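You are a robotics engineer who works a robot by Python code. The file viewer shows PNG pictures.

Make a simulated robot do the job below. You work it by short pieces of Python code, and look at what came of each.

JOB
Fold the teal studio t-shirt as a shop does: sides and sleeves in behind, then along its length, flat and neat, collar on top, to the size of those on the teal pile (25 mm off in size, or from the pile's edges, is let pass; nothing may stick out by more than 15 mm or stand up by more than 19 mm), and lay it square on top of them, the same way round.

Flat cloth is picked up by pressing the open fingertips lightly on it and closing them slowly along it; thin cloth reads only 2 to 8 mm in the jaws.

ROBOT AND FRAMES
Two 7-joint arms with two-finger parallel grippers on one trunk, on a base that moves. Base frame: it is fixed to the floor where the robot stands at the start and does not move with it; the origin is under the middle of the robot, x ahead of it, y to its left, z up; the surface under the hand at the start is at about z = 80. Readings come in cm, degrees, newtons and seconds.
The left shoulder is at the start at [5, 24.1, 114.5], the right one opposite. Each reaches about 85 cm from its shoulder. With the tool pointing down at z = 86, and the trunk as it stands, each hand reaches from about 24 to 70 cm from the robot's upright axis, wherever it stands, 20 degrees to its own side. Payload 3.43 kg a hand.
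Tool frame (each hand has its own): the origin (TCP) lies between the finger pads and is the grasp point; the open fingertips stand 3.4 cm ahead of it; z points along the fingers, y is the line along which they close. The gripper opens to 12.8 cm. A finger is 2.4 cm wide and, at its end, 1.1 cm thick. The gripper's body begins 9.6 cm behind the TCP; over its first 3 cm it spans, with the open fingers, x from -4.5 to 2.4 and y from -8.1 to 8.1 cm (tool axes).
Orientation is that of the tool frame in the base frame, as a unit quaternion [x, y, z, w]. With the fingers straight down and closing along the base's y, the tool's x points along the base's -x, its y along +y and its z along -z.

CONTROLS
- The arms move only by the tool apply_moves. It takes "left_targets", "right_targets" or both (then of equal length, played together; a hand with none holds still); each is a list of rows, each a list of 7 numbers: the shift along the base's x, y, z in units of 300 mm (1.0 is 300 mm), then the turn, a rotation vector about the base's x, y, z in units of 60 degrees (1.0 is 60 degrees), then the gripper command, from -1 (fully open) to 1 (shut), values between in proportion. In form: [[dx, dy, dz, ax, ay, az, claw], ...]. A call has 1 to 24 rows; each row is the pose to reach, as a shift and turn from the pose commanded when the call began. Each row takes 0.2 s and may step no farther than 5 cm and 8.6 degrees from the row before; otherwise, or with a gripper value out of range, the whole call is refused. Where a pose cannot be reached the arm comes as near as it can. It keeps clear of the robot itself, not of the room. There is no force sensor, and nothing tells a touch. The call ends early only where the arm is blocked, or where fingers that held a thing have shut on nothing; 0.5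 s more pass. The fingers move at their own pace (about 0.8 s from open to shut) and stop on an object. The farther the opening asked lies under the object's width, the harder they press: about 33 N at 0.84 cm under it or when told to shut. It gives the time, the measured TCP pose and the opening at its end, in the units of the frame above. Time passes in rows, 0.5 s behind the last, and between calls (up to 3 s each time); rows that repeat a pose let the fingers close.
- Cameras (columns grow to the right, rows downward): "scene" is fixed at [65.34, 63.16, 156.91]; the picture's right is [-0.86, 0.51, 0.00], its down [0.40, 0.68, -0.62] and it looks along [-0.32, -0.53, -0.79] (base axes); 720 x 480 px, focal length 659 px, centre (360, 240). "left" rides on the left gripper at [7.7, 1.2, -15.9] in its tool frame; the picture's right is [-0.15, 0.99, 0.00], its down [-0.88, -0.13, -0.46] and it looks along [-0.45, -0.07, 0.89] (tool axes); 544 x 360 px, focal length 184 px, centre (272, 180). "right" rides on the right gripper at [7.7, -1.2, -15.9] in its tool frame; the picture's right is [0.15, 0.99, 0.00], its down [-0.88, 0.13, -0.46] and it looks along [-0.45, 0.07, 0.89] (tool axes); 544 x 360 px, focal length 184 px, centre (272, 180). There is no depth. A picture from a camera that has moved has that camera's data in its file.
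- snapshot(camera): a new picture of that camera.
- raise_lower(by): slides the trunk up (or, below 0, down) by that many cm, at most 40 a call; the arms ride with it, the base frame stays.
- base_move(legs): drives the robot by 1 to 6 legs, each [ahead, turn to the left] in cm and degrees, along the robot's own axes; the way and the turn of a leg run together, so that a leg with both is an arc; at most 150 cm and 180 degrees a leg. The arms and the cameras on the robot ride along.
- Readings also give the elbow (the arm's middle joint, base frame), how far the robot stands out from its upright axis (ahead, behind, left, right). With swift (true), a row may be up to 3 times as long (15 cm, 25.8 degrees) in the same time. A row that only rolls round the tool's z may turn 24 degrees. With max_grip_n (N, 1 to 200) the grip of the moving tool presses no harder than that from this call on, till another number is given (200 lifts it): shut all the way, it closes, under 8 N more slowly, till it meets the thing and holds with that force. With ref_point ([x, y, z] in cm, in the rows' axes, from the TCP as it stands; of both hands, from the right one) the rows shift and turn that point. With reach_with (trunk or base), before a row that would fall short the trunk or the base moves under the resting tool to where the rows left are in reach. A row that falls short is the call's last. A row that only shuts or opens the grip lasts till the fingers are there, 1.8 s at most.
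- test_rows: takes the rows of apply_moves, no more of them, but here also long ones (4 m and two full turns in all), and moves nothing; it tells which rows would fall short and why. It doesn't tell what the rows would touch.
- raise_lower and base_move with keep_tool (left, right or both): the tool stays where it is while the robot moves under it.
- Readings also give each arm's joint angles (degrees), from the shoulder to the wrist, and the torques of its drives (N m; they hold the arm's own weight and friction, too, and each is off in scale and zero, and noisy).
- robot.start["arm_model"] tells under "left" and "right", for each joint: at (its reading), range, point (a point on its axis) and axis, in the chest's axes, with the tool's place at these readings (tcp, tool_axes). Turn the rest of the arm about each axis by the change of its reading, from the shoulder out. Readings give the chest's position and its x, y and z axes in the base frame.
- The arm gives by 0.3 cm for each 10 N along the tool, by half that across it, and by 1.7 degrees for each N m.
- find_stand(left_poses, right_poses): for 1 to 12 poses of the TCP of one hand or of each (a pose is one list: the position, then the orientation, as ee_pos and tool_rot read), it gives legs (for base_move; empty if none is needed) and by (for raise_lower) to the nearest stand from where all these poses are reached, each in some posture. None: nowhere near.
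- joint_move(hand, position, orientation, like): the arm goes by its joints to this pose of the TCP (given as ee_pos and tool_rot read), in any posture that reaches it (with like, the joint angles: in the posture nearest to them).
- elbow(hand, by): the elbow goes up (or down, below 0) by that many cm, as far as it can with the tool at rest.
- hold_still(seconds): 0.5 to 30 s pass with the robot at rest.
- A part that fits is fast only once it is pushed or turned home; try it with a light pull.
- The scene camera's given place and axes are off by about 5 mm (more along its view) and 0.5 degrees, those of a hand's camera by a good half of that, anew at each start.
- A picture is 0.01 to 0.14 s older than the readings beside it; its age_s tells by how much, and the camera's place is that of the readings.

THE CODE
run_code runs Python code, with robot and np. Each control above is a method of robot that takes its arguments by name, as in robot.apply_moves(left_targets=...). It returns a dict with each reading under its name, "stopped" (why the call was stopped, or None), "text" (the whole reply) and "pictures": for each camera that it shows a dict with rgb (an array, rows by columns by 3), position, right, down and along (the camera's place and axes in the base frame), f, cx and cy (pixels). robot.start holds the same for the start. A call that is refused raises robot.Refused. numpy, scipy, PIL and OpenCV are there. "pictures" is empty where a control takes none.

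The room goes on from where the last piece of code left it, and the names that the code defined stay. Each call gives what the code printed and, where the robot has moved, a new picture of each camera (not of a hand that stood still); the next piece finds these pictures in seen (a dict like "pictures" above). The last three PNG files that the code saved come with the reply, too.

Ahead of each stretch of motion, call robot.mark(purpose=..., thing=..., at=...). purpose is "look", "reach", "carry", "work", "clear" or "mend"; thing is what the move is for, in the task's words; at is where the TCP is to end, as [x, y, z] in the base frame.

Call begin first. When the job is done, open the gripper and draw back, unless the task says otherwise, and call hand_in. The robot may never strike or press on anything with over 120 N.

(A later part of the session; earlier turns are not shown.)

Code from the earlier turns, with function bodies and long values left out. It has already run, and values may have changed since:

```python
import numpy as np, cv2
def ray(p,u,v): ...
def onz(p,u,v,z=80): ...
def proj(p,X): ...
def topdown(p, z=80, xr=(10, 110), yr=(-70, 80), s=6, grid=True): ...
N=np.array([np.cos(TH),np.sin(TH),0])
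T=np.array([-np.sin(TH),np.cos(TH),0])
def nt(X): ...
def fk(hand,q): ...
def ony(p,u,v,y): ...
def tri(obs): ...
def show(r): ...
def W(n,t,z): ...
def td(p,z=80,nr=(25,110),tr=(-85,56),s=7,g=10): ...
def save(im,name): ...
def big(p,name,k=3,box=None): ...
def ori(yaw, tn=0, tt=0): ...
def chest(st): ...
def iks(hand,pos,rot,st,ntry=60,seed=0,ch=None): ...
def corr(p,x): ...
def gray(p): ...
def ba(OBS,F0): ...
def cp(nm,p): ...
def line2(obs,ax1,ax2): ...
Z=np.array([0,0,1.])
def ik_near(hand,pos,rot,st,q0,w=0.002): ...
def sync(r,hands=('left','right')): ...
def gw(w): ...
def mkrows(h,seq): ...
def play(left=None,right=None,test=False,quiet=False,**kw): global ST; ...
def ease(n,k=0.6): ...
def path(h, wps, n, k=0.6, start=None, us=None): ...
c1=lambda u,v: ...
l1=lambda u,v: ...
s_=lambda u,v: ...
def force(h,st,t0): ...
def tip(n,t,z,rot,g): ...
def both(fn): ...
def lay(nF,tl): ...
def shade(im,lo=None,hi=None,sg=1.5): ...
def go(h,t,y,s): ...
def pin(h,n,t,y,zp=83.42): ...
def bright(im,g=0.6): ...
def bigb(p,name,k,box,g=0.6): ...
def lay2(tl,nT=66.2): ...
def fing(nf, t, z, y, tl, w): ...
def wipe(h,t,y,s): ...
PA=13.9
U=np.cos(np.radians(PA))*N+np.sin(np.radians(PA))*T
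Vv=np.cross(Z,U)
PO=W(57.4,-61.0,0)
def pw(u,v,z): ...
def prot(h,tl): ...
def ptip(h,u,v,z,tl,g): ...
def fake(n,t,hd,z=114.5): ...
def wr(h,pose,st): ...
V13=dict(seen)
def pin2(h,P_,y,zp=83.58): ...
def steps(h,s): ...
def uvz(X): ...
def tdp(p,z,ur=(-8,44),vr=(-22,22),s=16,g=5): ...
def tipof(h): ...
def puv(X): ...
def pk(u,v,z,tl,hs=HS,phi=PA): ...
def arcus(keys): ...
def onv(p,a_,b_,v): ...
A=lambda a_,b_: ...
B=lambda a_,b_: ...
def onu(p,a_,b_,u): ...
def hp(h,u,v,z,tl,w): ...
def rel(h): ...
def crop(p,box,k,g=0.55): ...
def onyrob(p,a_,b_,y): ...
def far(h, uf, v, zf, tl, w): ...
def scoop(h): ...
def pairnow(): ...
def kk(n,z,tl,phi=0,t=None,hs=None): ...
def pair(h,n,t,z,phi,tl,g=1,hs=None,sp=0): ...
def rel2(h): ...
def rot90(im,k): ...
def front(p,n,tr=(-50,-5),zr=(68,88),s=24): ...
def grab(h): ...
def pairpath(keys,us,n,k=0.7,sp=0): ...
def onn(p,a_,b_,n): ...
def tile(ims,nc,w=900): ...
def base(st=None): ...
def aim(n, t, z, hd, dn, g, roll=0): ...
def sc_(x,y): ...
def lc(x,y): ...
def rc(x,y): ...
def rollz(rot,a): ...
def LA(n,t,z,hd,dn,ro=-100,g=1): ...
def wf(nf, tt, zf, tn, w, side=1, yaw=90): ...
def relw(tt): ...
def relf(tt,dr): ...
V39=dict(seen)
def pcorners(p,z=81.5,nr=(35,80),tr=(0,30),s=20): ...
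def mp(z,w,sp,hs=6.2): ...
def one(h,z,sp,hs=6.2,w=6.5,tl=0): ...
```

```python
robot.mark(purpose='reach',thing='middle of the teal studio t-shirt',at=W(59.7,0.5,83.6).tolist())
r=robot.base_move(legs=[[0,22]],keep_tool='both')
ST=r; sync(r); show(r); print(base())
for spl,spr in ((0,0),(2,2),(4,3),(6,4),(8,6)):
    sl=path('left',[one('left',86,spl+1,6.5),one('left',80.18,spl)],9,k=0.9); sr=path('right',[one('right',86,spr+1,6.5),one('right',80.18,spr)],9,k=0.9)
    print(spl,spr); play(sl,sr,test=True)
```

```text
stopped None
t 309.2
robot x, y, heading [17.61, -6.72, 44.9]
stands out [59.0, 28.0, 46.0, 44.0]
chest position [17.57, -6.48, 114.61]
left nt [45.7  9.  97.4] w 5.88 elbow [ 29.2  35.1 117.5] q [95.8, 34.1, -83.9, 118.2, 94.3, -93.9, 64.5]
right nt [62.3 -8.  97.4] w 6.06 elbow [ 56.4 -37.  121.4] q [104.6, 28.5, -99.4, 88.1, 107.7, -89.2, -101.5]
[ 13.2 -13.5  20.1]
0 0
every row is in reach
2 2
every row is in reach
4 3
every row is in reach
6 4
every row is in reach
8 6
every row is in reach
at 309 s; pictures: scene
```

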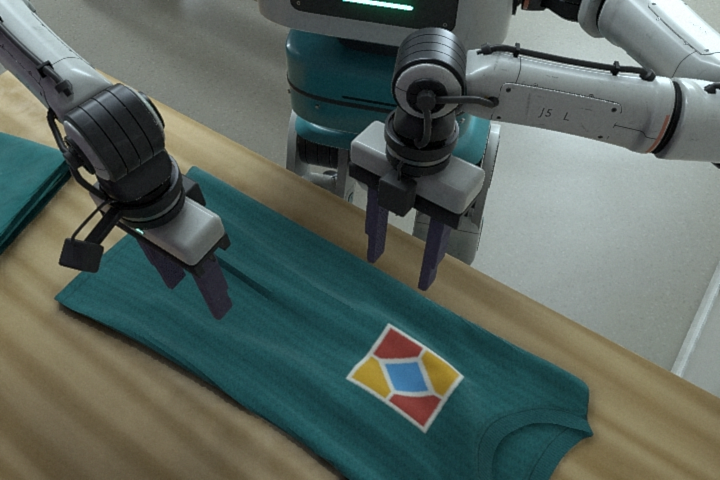

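```python
SP=3; HS=6.2
def mpin(h):
    s=path(h,[one(h,86,SP+1,6.4),one(h,80.2,SP)],10,k=0.9)
    return s+[one(h,80.2,SP,w=w) for w in [6.5,5.9,5.3,4.7,4.1,3.5,2.9,2.3,1.6,0,0]]
sl,sr=mpin('left'),mpin('right')
print(steps('left',sl),steps('right',sr))
keys=[(53.5,0.5,80.2,90.4,0,HS),(53.5,0.5,95,90.4,3,HS),(53.5,0.5,107,88,12,HS),(54,0,114.5,72,20,HS),(54,-2,117.5,44,24,HS)]
ll,lr=pairpath(keys,[0,0.3,0.55,0.75,1],24,k=0.6,sp=SP)
play(sl[:10:3]+ll[1::2],sr[:10:3]+lr[1::2],test=True)
robot.mark(purpose='reach',thing='middle of the teal studio t-shirt',at=sl[-1][0].tolist())
r=play(sl,sr)
```

```text
(np.float64(2.61), np.float64(0.4)) (np.float64(2.64), np.float64(0.4))
every row is in reach
left err 0.38 0.5
right err 0.32 0.2
stopped None
t 320.3
robot x, y, heading [17.61, -6.72, 44.9]
stands out [59.0, 28.0, 37.0, 36.0]
chest position [17.51, -6.56, 114.8]
left nt [47.1  0.4 84. ] w 0.78 elbow [ 35.1  28.4 110.8] q [82.8, 17.5, -96.4, 109.5, 77.7, -83.1, 73.1]
right nt [59.9  0.6 83.9] w 0.86 elbow [ 56.7 -28.2 114.9] q [91.2, 12.7, -105.5, 78.5, 97.2, -75.5, -95.8]
at 320 s; pictures: scene, right, left
```

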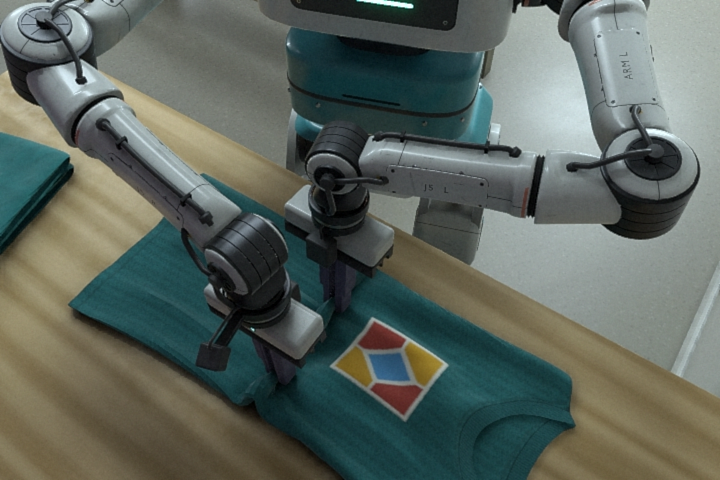

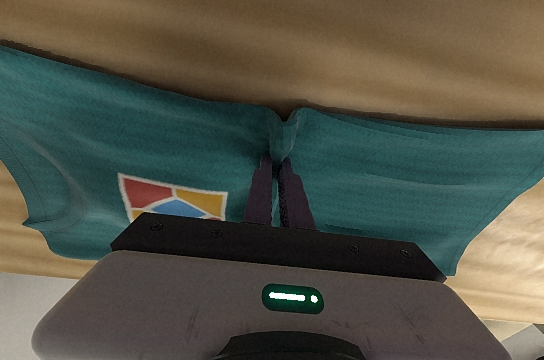

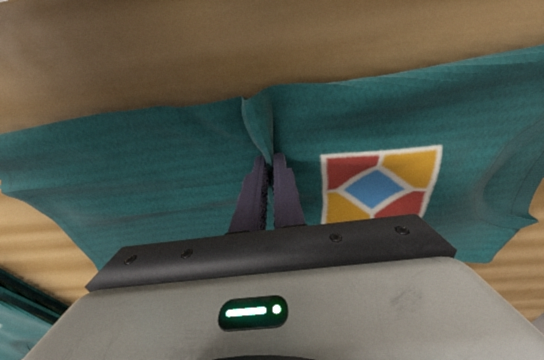

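```python
V40=dict(seen)
ps=cp('scene',V40['scene']); pl=cp('left',V40['left']); pr=cp('right',V40['right'])
save(np.hstack([crop(pr,(210,80,350,200),6,0.45),crop(pl,(200,70,340,190),6,0.45)]),'a.png')
save(crop(ps,(190,310,350,450),7,0.4),'b.png')
save(bright(td(ps,80.8,(32,75),(-40,40),17,5),0.5),'c.png')
```

```text
at 320 s; pictures: a.png, b.png, c.png
```

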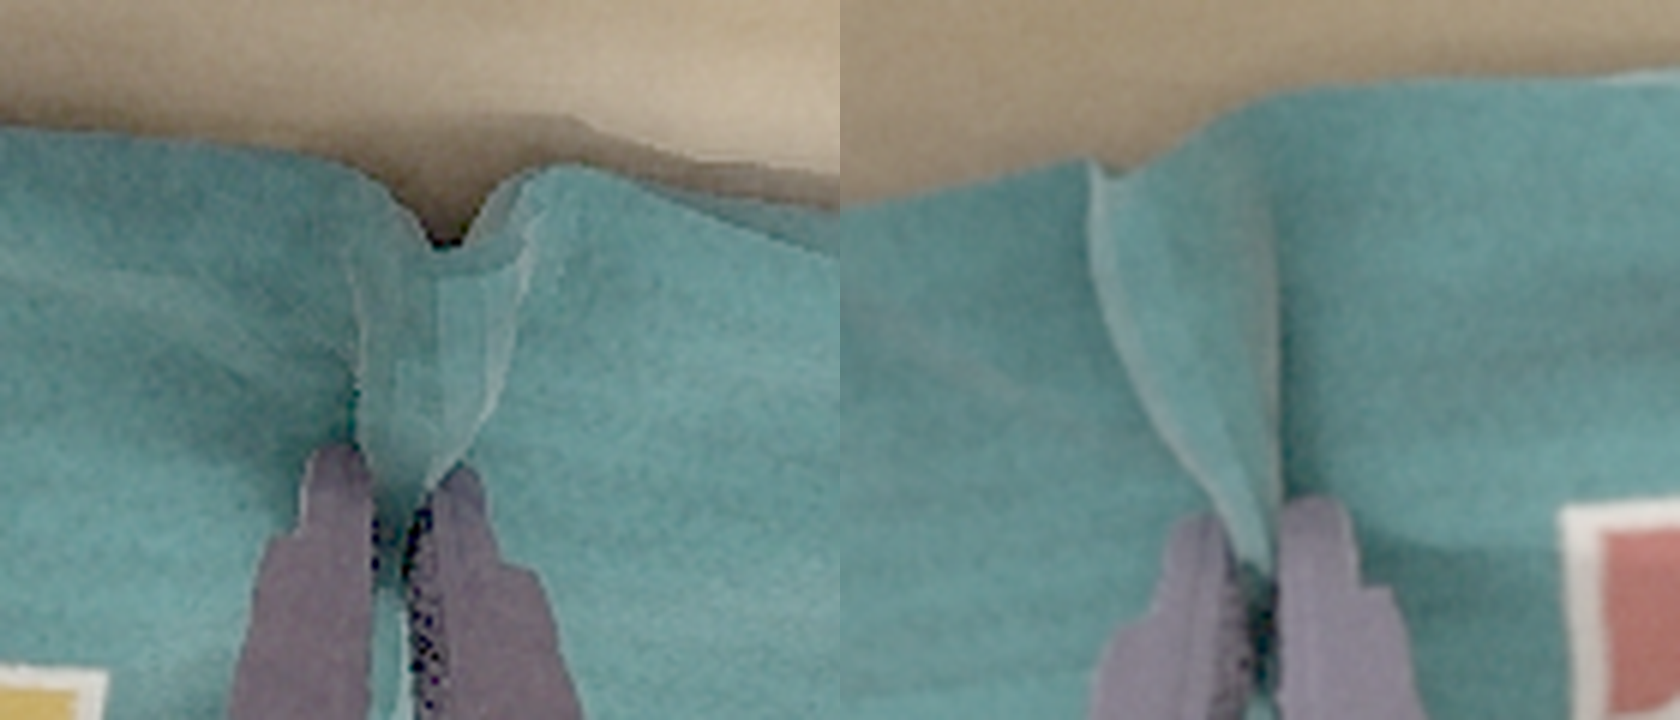

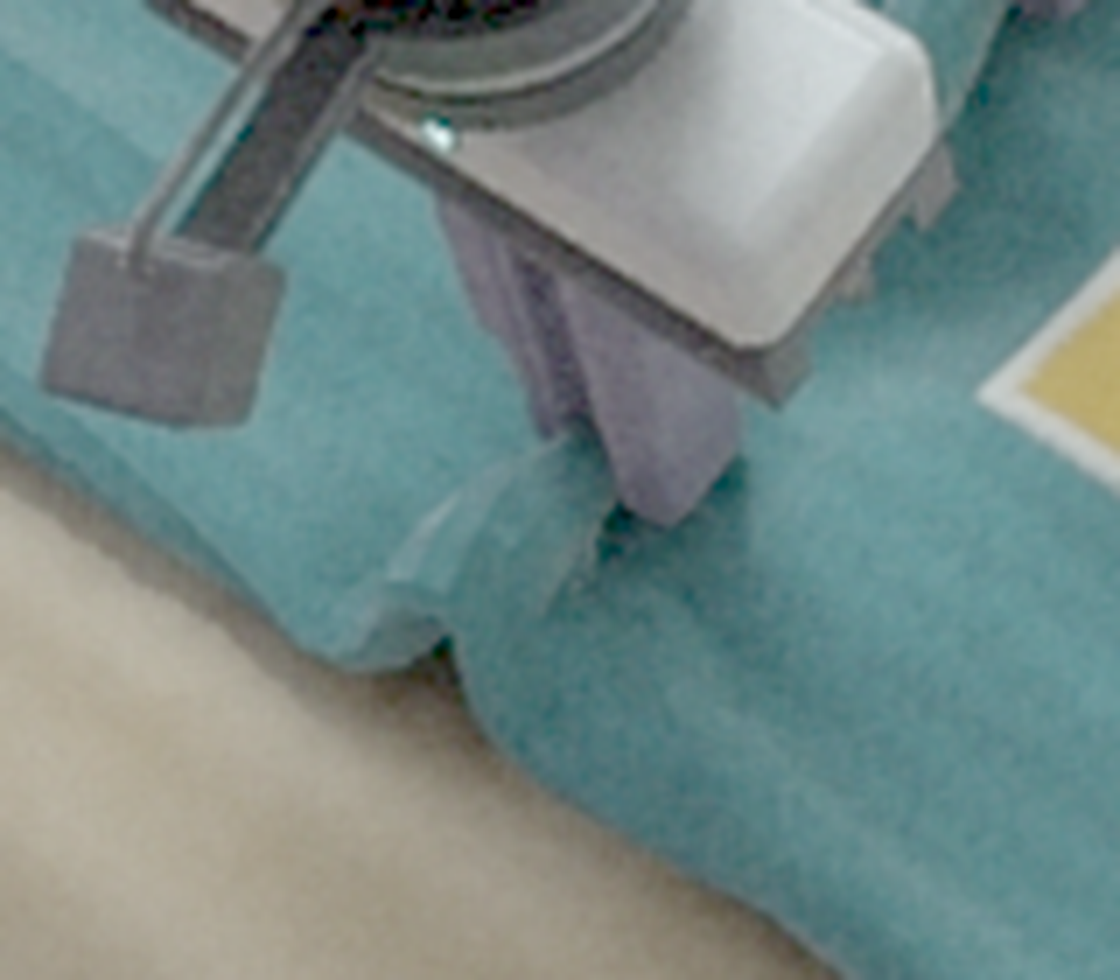

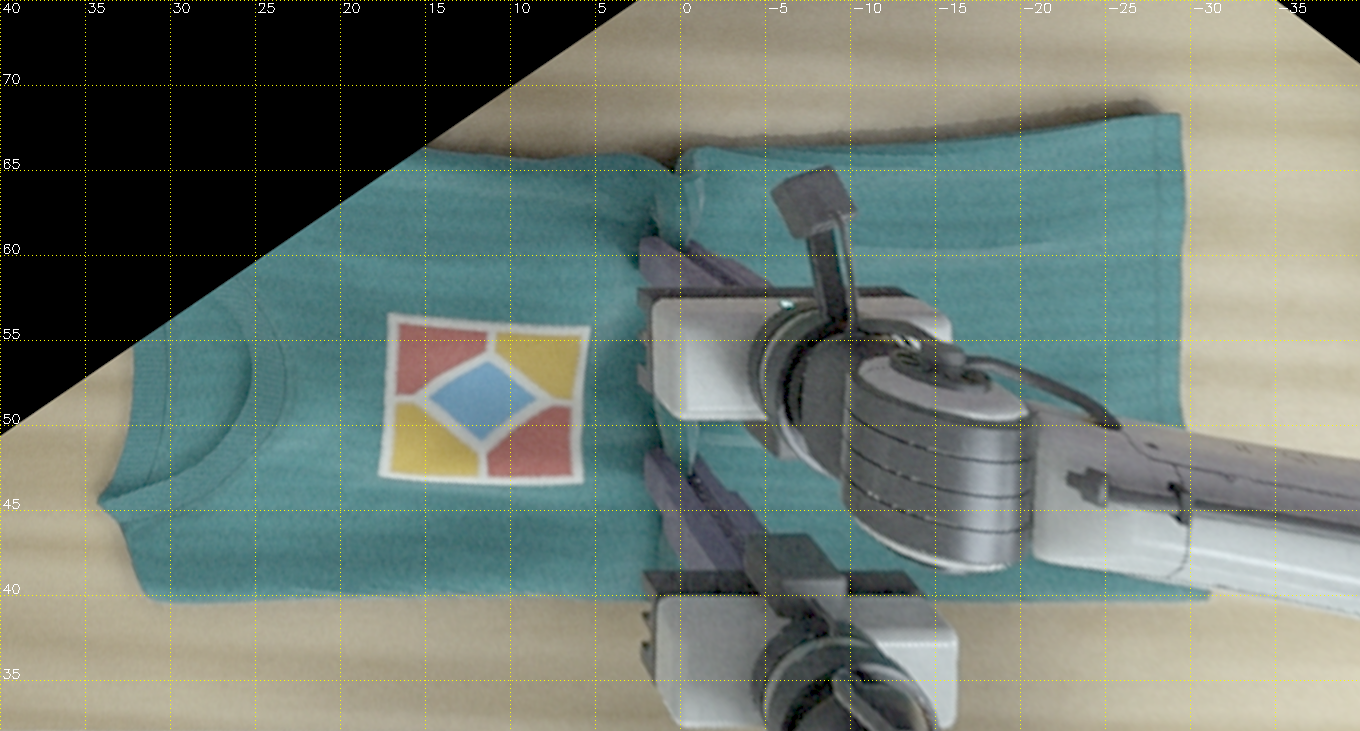

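```python
print(steps('left',ll),steps('right',lr))
t=play(ll,lr,test=True)
if 'every row' in t:
    robot.mark(purpose='work',thing='teal studio t-shirt, folded along its length',at=ll[-1][0].tolist())
    r=play(ll,lr)
```

```text
(np.float64(2.72), np.float64(5.6)) (np.float64(2.72), np.float64(5.6))
every row is in reach
left err 0.05 0.3
right err 0.04 0.3
stopped None
t 325.6
robot x, y, heading [17.61, -6.72, 44.9]
stands out [47.0, 28.0, 34.0, 47.0]
chest position [17.58, -6.48, 114.56]
left nt [ 48.6   1.6 120.6] w 0.76 elbow [ 26.9  22.  137.9] q [139.4, 11.7, -90.6, 94.4, 115.0, -99.4, 15.0]
right nt [ 57.4  -7.6 120.6] w 0.78 elbow [ 50.6 -43.2 131.6] q [130.6, 36.6, -87.8, 100.8, 113.4, -89.4, -45.8]
at 326 s; pictures: scene, right, left
```

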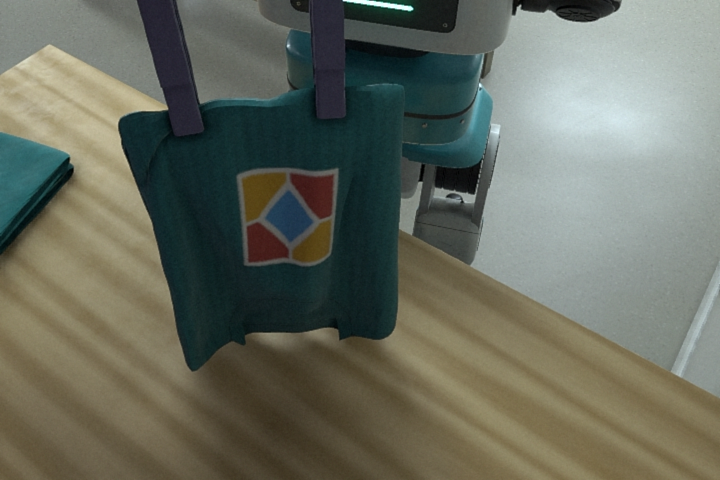

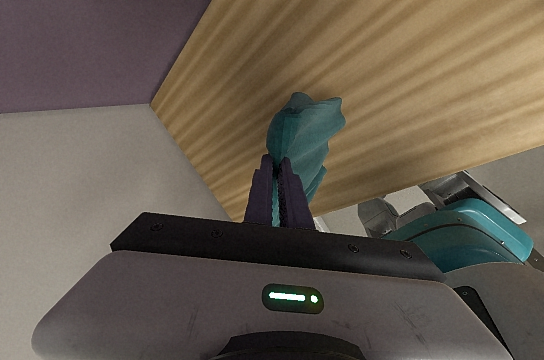

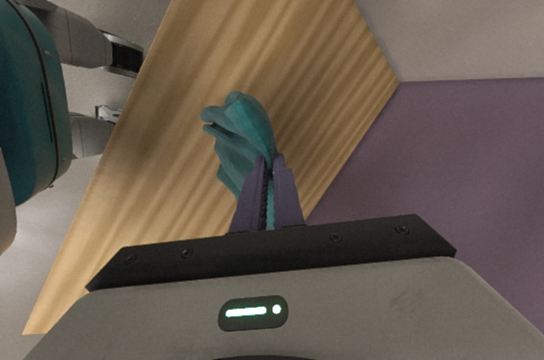

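```python
V41=dict(seen)
ps=cp('scene',V41['scene']); pl=cp('left',V41['left']); pr=cp('right',V41['right'])
def plane(p,c,phi,off=0,vr=(-20,20),zr=(80,124),s=22):
    u=np.cos(np.radians(phi))*N+np.sin(np.radians(phi))*T; v=np.cross(Z,u)
    zs=np.arange(zr[1],zr[0],-1/s); vs=np.arange(vr[0],vr[1],1/s); VV,ZZ=np.meshgrid(vs,zs)
    uv,a=proj(p,W(c[0],c[1],0)+off*u+VV[...,None]*v+ZZ[...,None]*Z); uv[a<=0]=-10
    im=bright(cv2.remap(np.ascontiguousarray(p['rgb']),uv[...,0].astype(np.float32),uv[...,1].astype(np.float32),cv2.INTER_CUBIC),0.45)
    for z in range(zr[0],zr[1]+1,5): r_=int((zr[1]-z)*s); im[r_:r_+1,::5]=(255,255,0); cv2.putText(im,str(z),(2,r_-2),0,0.45,(255,255,255),1)
    for t in range(vr[0],vr[1]+1,5): c_=int((t-vr[0])*s); im[::5,c_:c_+1]=(255,255,0); cv2.putText(im,str(t),(c_+2,12),0,0.45,(255,255,255),1)
    return im
save(plane(ps,(54,-2),44,1.5),'a.png')
save(np.hstack([crop(pr,(240,80,370,230),7,0.5),crop(pl,(180,80,310,230),7,0.5)]),'b.png')
save(crop(ps,(100,70,420,390),4,0.4),'c.png')
```

```text
at 326 s; pictures: a.png, b.png, c.png
```

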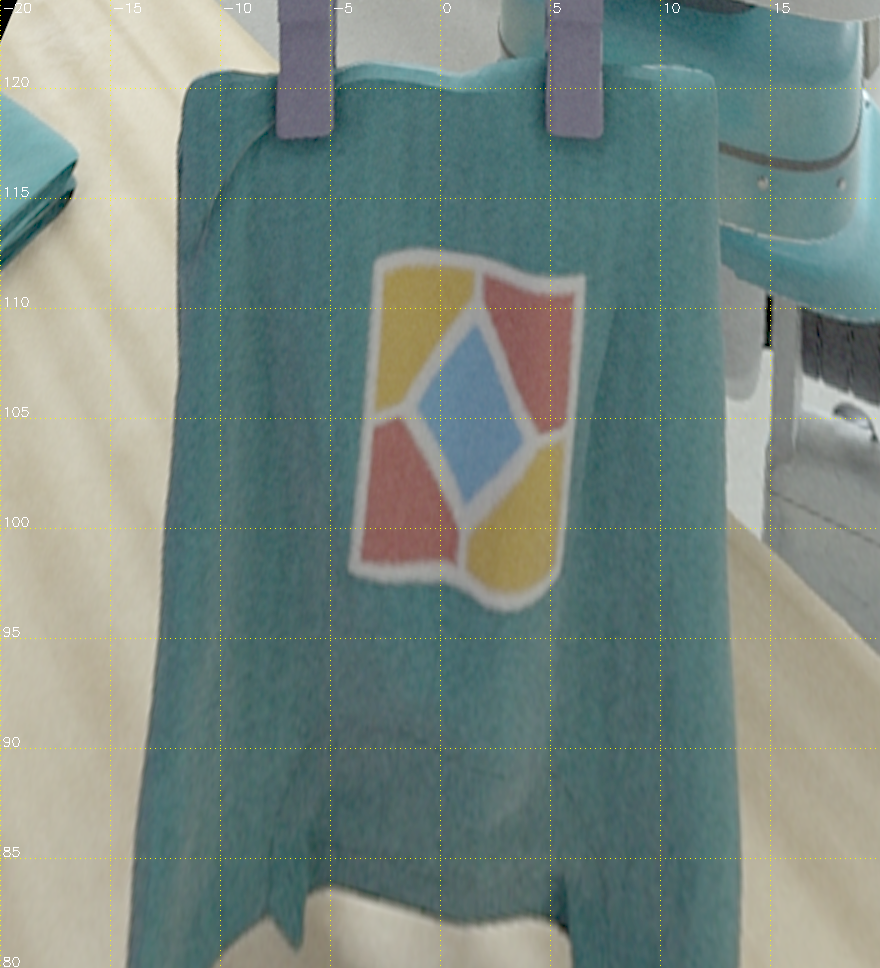

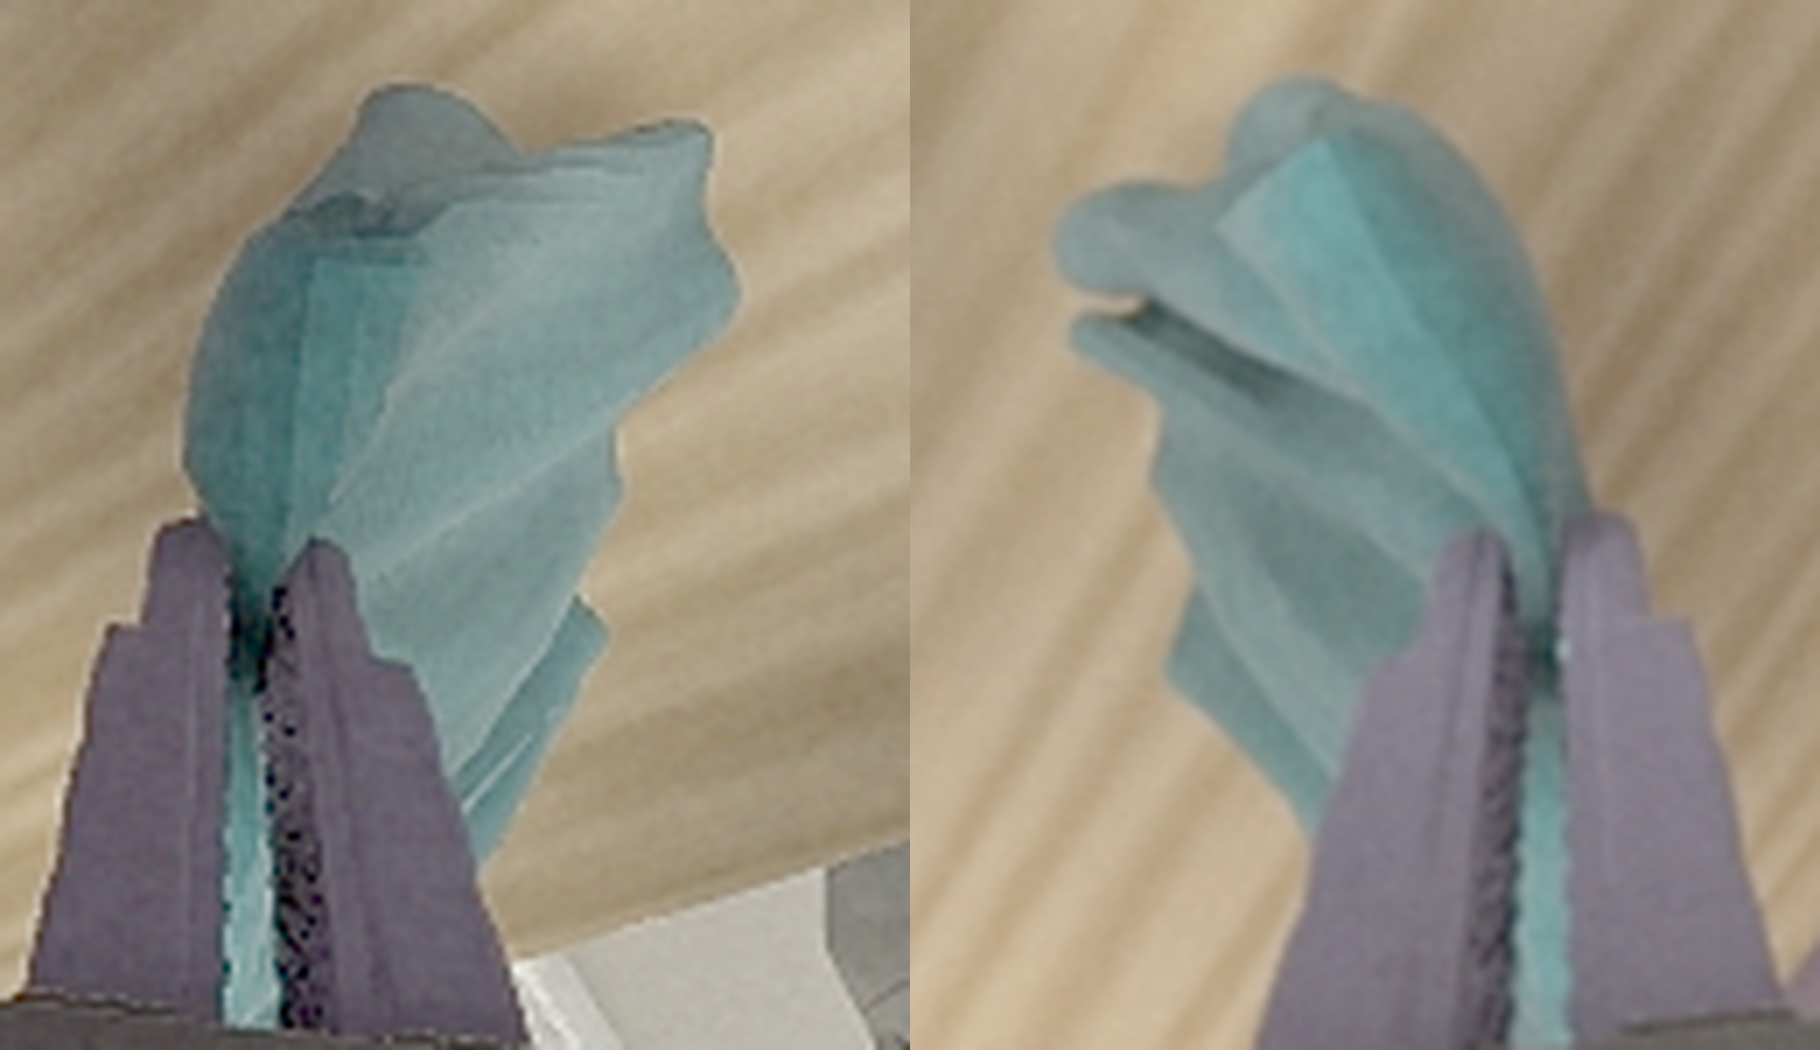

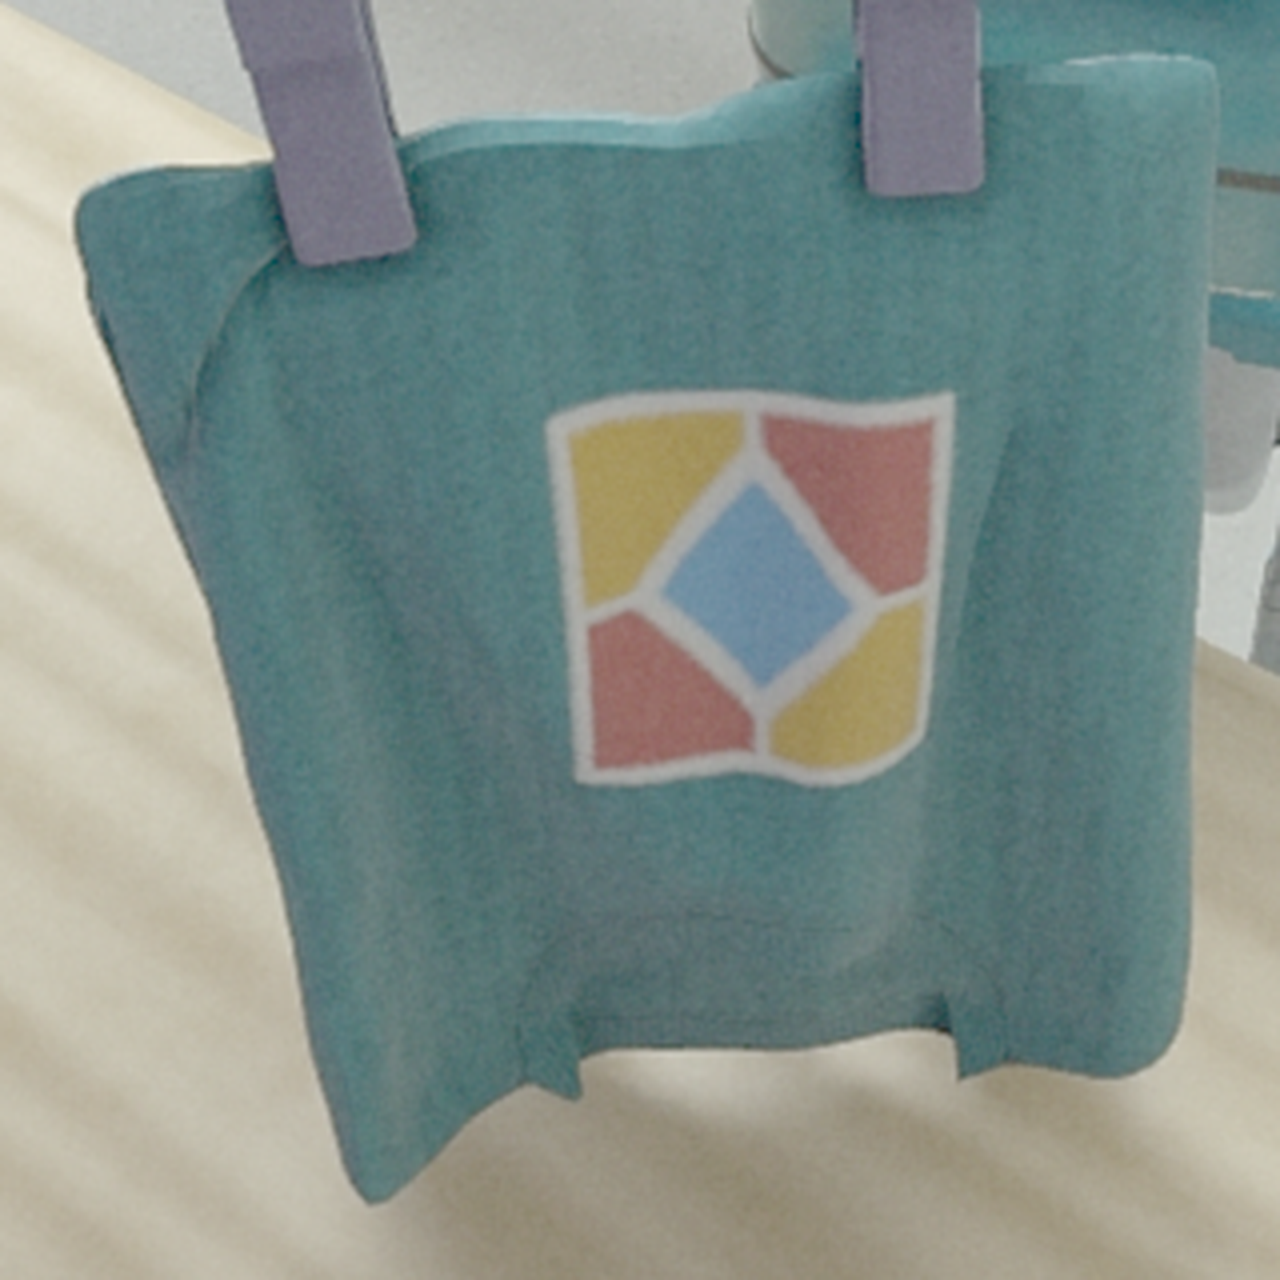

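```python
u=np.cos(np.radians(44))*N+np.sin(np.radians(44))*T; v=np.cross(Z,u); c0=W(54,-2,0)
def loc(X): d=X-c0; return np.round([d@u,d@v,d[2]],1)
def rr_(x,y): return (240+x/7,80+y/7)
def ll_(x,y): return (180+(x-910)/7,80+y/7)
for nm,obs in {'R shoulder':[(ps,193,368),(pr,*rr_(400,95))],'L shoulder':[(ps,390,333),(pl,*ll_(1290,85))],
               'R top':[(ps,123,118),(pr,*rr_(330,240))],'L top':[(ps,401,87),(pl,*ll_(1325,140))],
               'R hem':[(pr,*rr_(705,130)),(pl,*ll_(1170,670))],'L hem':[(pl,*ll_(1075,230)),(pr,*rr_(600,630))]}.items():
    X,e=tri(obs); print(nm,loc(X),e)
def onzl(p,a,b,z): return loc(onz(p,a,b,z))
print('R hem',onzl(pr,*rr_(705,130),88.2),'wave',onzl(pr,*rr_(740,290),88.2),onzl(pr,*rr_(615,430),88.2),onzl(pr,*rr_(620,490),88.2),onzl(pr,*rr_(580,595),88.2))
print('L hem',onzl(pl,*ll_(1075,200),88.2),onzl(pl,*ll_(1140,300),88.2),onzl(pl,*ll_(1075,330),88.2),onzl(pl,*ll_(1160,400),88.2),onzl(pl,*ll_(1195,570),88.2))
print('shoulders',onzl(pr,*rr_(400,90),87.7),onzl(pl,*ll_(1290,80),87.7),onzl(ps,193,370,87.7),onzl(ps,394,330,87.7),'tips',onzl(ps,245,345,85),onzl(ps,340,340,85),'neck',onzl(ps,290,332,87.3))
```

```text
R shoulder [  7.6 -11.7  87.8] [array([ 0.2, -0.1]), array([-0. , -0.1])]
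L shoulder [ 5.5 12.  85.3] [array([0.9, 0.1]), array([-0. ,  0.5])]
R top [ -0.9 -11.8 118.3] [array([-1.4,  0.5]), array([0.1, 1.4])]
L top [ -1.9  13.1 117.6] [array([0.3, 0. ]), array([-0. ,  0.3])]
R hem [ -3.1 -11.8  77.2] [array([4.8, 1.4]), array([ 4.1, -0.8])]
L hem [-3.4  8.4 80.2] [array([-2.8,  0.7]), array([-2.4, -0.6])]
R hem [ -2.7 -12.5  88.2] wave [-5.3 -8.  88.2] [-2.8 -2.5 88.2] [-3.6 -0.5 88.2] [-3.4  3.8 88.2]
L hem [-2.9 10.2 88.2] [-1.9  6.8 88.2] [-4.2  6.3 88.2] [-2.2  3.4 88.2] [-2.8 -3.  88.2]
shoulders [  7.7 -11.8  87.7] [ 5.  12.4 87.7] [  7.8 -11.8  87.7] [ 6.5 12.1 87.7] tips [ 4.  -5.9 85. ] [ 5.2  5.7 85. ] neck [ 4.4 -0.2 87.3]
at 326 s; pictures: none, as the robot has not moved
```

```python
robot.mark(purpose='carry',thing='teal studio t-shirt',at=W(49,-61,120.6).tolist())
r=robot.base_move(legs=[[-21,62],[-33,0],[10,-82],[4.5,-2]])
ST=r; sync(r); show(r); print(base(), np.round(pairnow(),1))
```

```text
stopped None
t 335.0
robot x, y, heading [29.69, -47.41, 22.8]
stands out [46.0, 28.0, 34.0, 47.0]
chest position [29.67, -47.04, 114.56]
left nt [ 45.5 -54.6 120.6] w 0.72 elbow [ 33.2 -27.3 137.8] q [139.2, 12.0, -90.3, 94.7, 114.9, -99.4, 14.9]
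right nt [ 50.3 -66.4 120.7] w 0.76 elbow [ 30.7 -96.8 131.7] q [130.6, 36.4, -87.7, 100.7, 113.2, -89.6, -45.3]
[  7.1 -55.5  -2. ] [ 49.2 -60.  117.5  22.1  23.9   6.2]
at 335 s; pictures: scene, right, left
```

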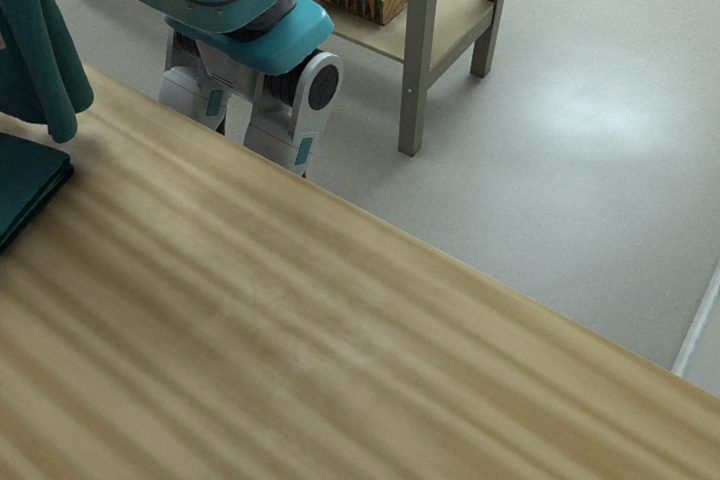

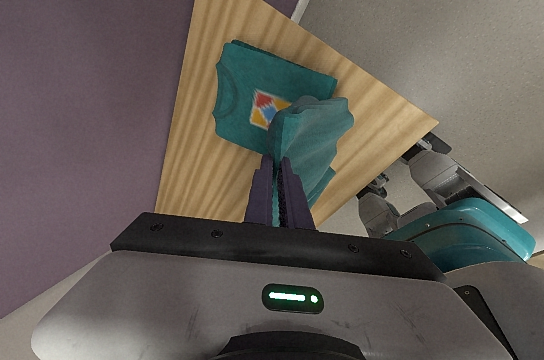

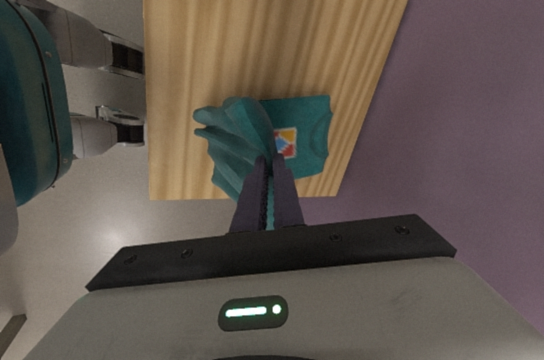

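```python
V42=dict(seen)
ps=cp('scene',V42['scene']); pl=cp('left',V42['left']); pr=cp('right',V42['right'])
save(np.hstack([tdp(p,83.0,(-12,38),(-20,20),14) for p in (ps,pl,pr)]),'a.png')
save(np.hstack([crop(pr,(240,80,370,230),7,0.5),crop(pl,(180,80,310,230),7,0.5)]),'b.png')
save(crop(ps,(0,0,130,270),5,0.4),'c.png')
k0=pairnow()
keysA=[k0,pk(10,0,119,42,HS,PA+3),pk(27,0,118.5,64,HS),pk(35.5,0,115.5,74,HS),pk(36.5,0,112,76,HS)]
slA,srA=pairpath(keysA,arcus(keysA),17,k=0.7,sp=SP)
print(steps('left',slA),steps('right',srA)); play(slA,srA,test=True)
```

```text
(np.float64(3.87), np.float64(5.3)) (np.float64(3.67), np.float64(5.3))
every row is in reach
at 338 s; pictures: scene, a.png, b.png, c.png
```

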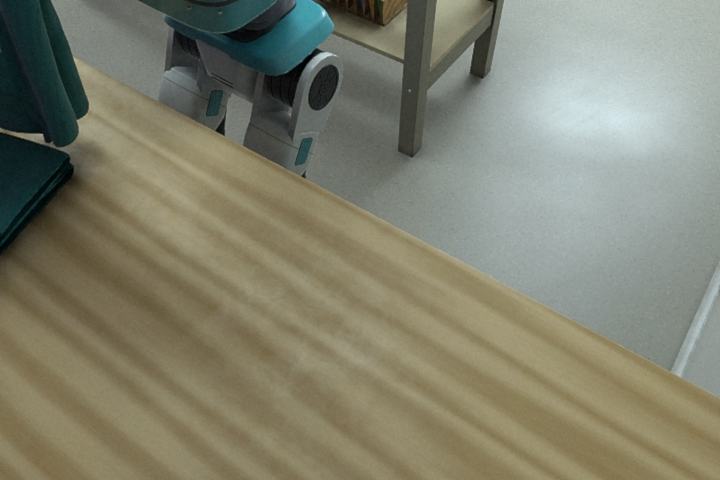

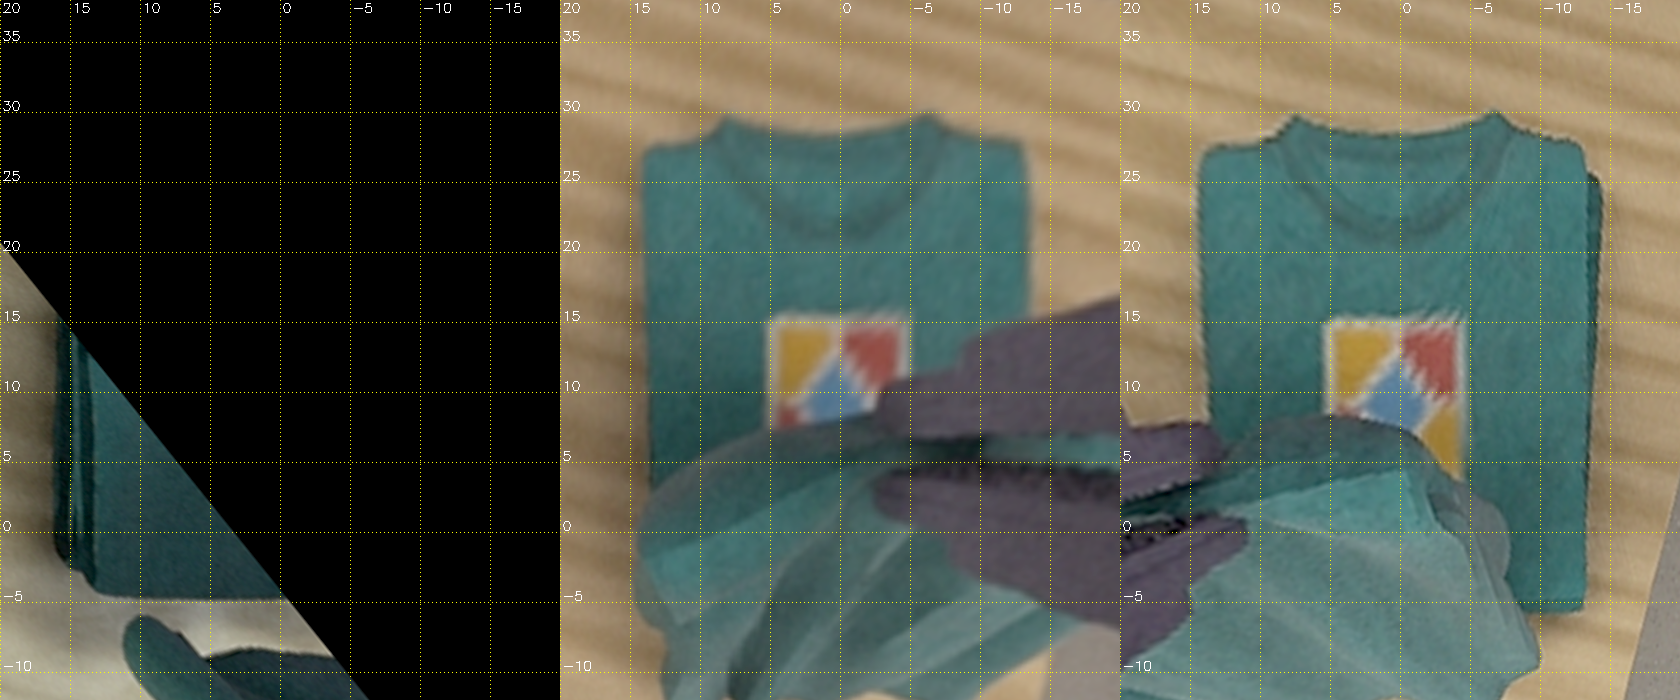

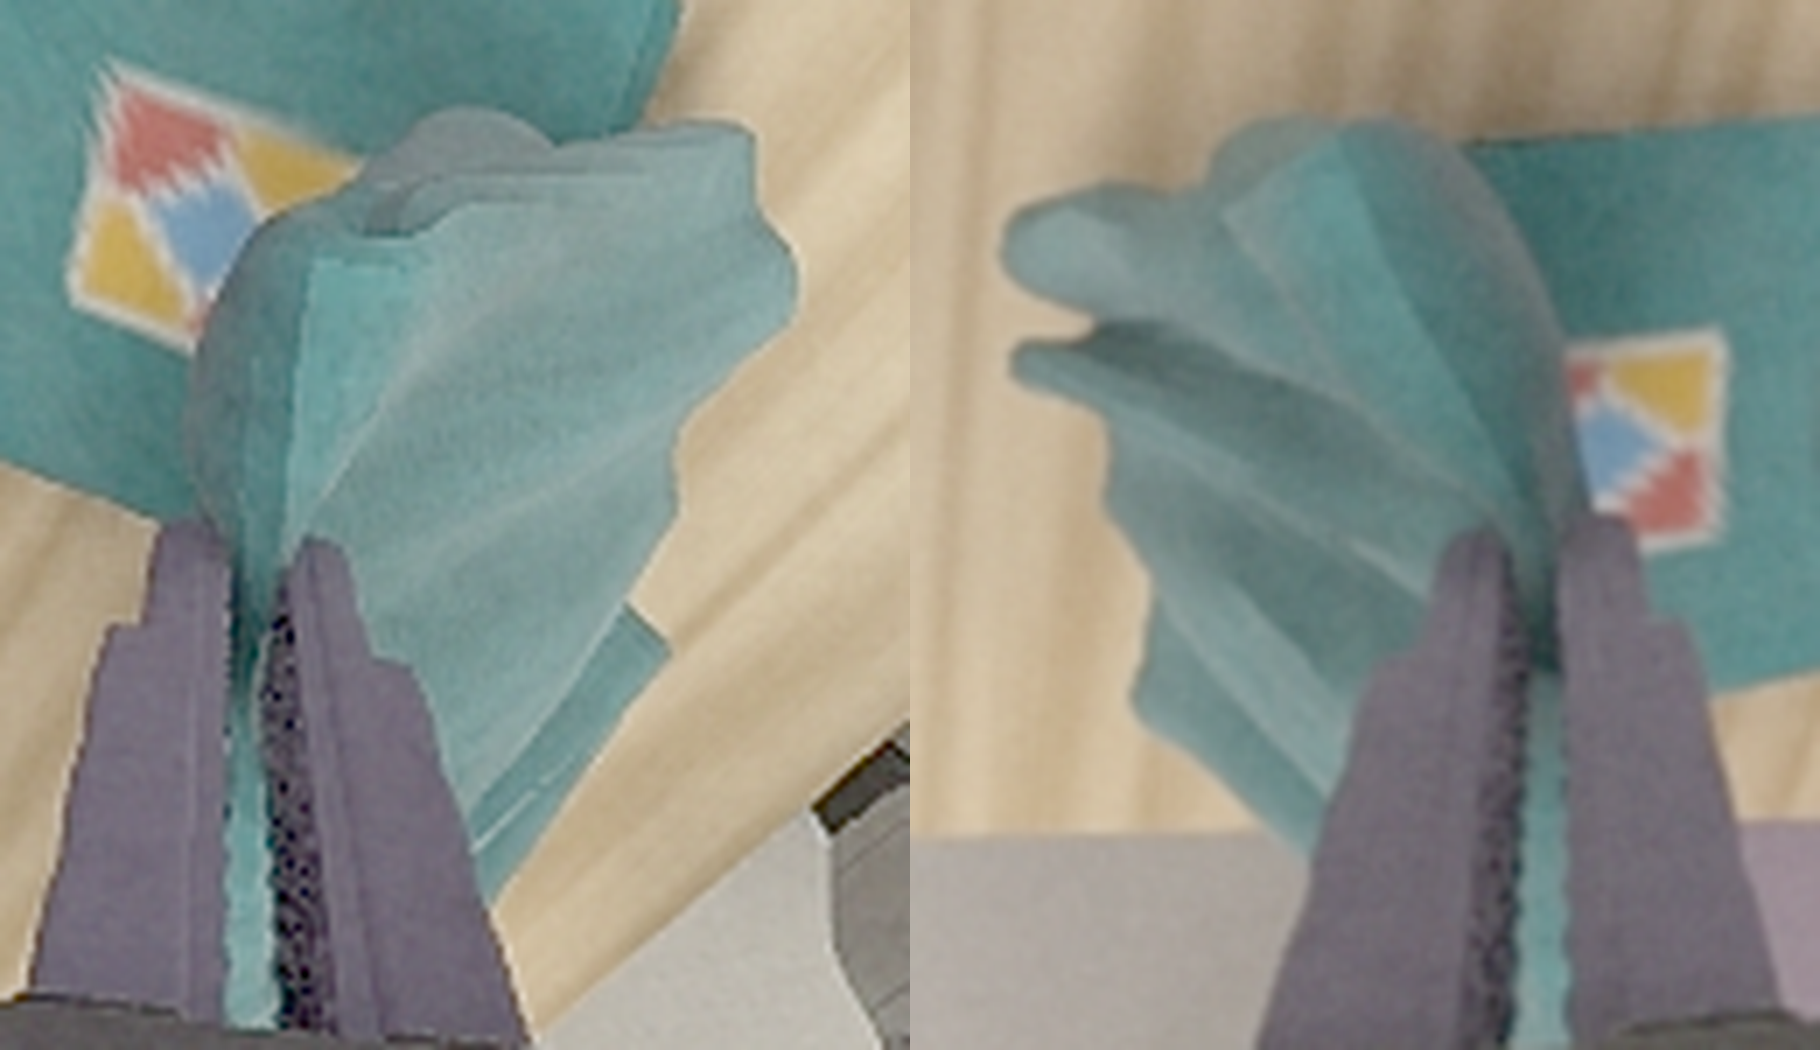

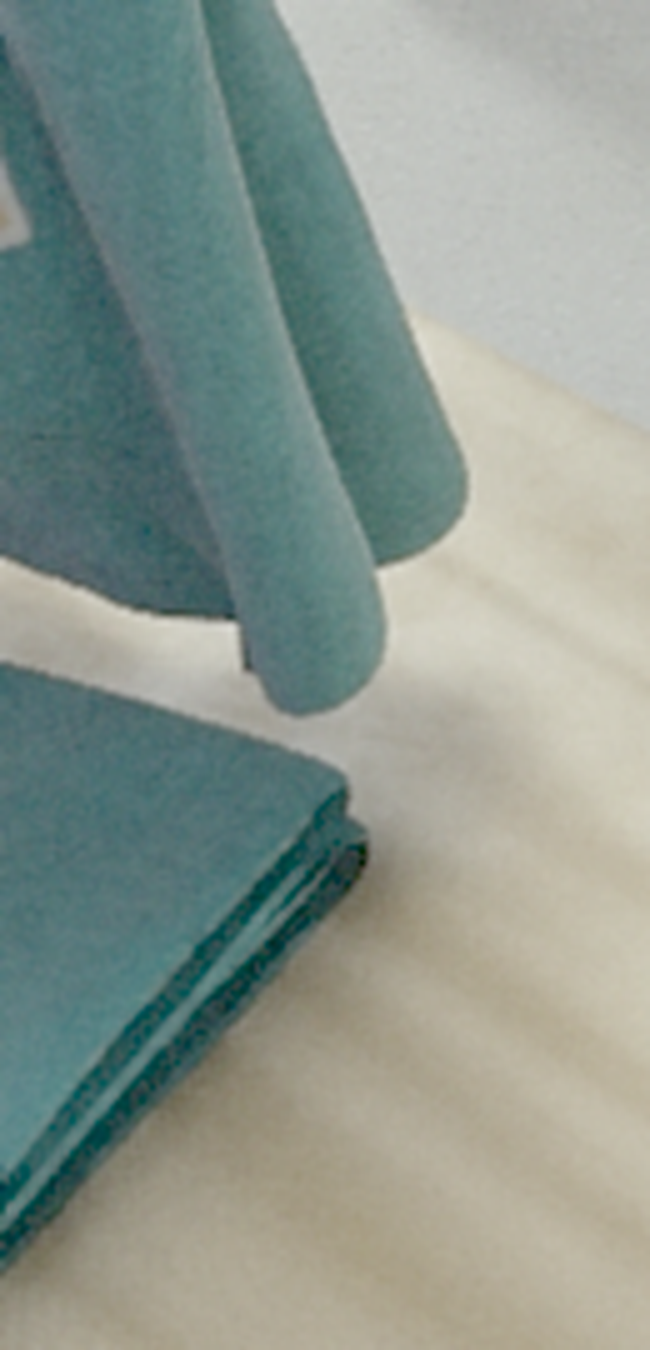

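```python
VC=0.15
keysA=[k0,pk(10,VC,119,42,HS,PA+3),pk(26,VC,118.5,62,HS),pk(34,VC,116,72,HS),pk(35.3,VC,111.2,74,HS)]
slA,srA=pairpath(keysA,arcus(keysA),22,k=0.9,sp=SP)
print(steps('left',slA),steps('right',srA)); t=play(slA,srA,test=True)
if 'every row' in t:
    robot.mark(purpose='carry',thing='teal studio t-shirt',at=slA[-1][0].tolist())
    r=play(slA,srA)
```

```text
(np.float64(3.22), np.float64(4.2)) (np.float64(3.05), np.float64(4.2))
every row is in reach
left err 0.09 0.1
right err 0.03 0.1
stopped None
t 342.5
robot x, y, heading [29.71, -47.4, 22.7]
stands out [87.0, 28.0, 32.0, 31.0]
chest position [29.72, -47.01, 114.56]
left nt [ 87.  -47.  112.1] w 0.7 elbow [ 42.7 -31.6 124. ] q [109.6, 4.2, -122.0, 56.7, 44.7, -54.1, 4.7]
right nt [ 90.  -59.3 112.1] w 0.74 elbow [ 42.3 -80.9 118.5] q [97.9, 4.6, -100.6, 40.8, 57.4, -22.6, -41.4]
at 343 s; pictures: scene, right, left
```

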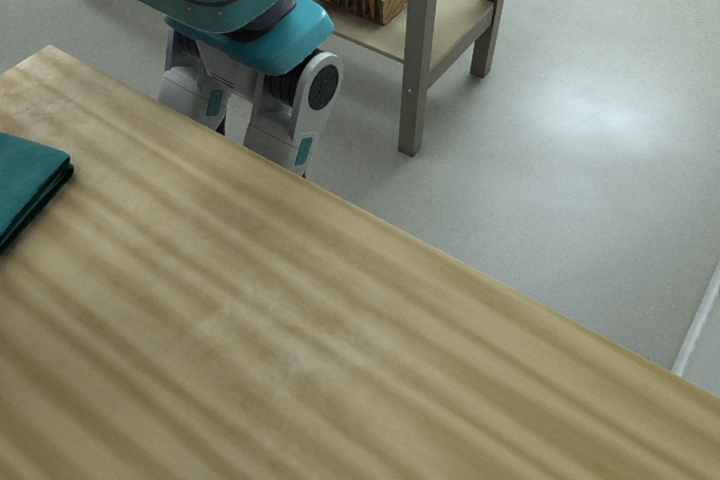

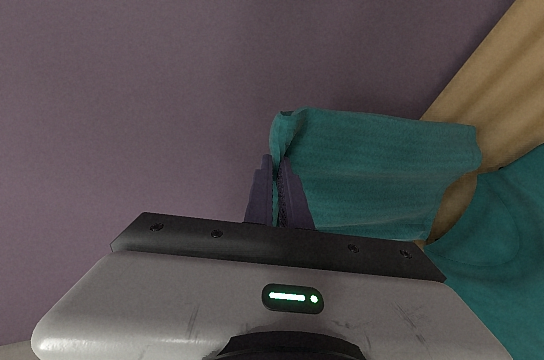

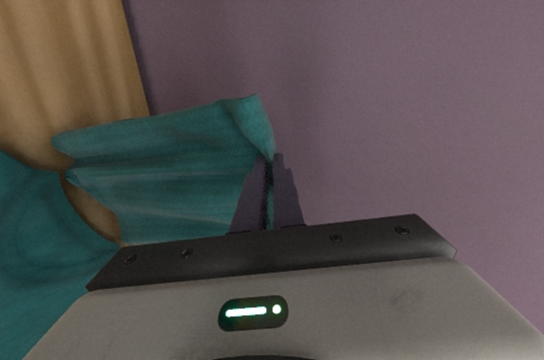

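```python
V43=dict(seen)
pl=cp('left',V43['left']); pr=cp('right',V43['right'])
a=np.rot90(crop(pl,(30,70,310,260),5,0.5),1); b=np.rot90(crop(pr,(240,80,520,270),5,0.5),-1)
save(np.hstack([a,b]).copy(),'a.png')
def frontu(p,u,vr=(-20,20),zr=(76,116),s=20):
    zs=np.arange(zr[1],zr[0],-1/s); vs=np.arange(vr[1],vr[0],-1/s); VV,ZZ=np.meshgrid(vs,zs)
    uv,a=proj(p,PO+u*U+VV[...,None]*Vv+ZZ[...,None]*Z); uv[a<=0]=-10
    im=bright(cv2.remap(np.ascontiguousarray(p['rgb']),uv[...,0].astype(np.float32),uv[...,1].astype(np.float32),cv2.INTER_CUBIC),0.5)
    for z in range(zr[0],zr[1]+1,2): r_=int((zr[1]-z)*s); im[r_:r_+1,::7]=(255,255,0); cv2.putText(im,str(z),(2,r_-2),0,0.45,(255,255,255),1)
    for t in range(vr[0],vr[1]+1,5): c_=int((vr[1]-t)*s); im[::7,c_:c_+1]=(255,255,0); cv2.putText(im,str(t),(c_+2,12),0,0.45,(255,255,255),1)
    return im
save(np.hstack([frontu(pl,33),frontu(pr,33)]),'b.png'); print(puv(pl['position']),puv(pr['position']))
```

```text
[ 17.93  14.9  117.56] [ 17.35 -14.83 117.65]
at 343 s; pictures: a.png, b.png
```

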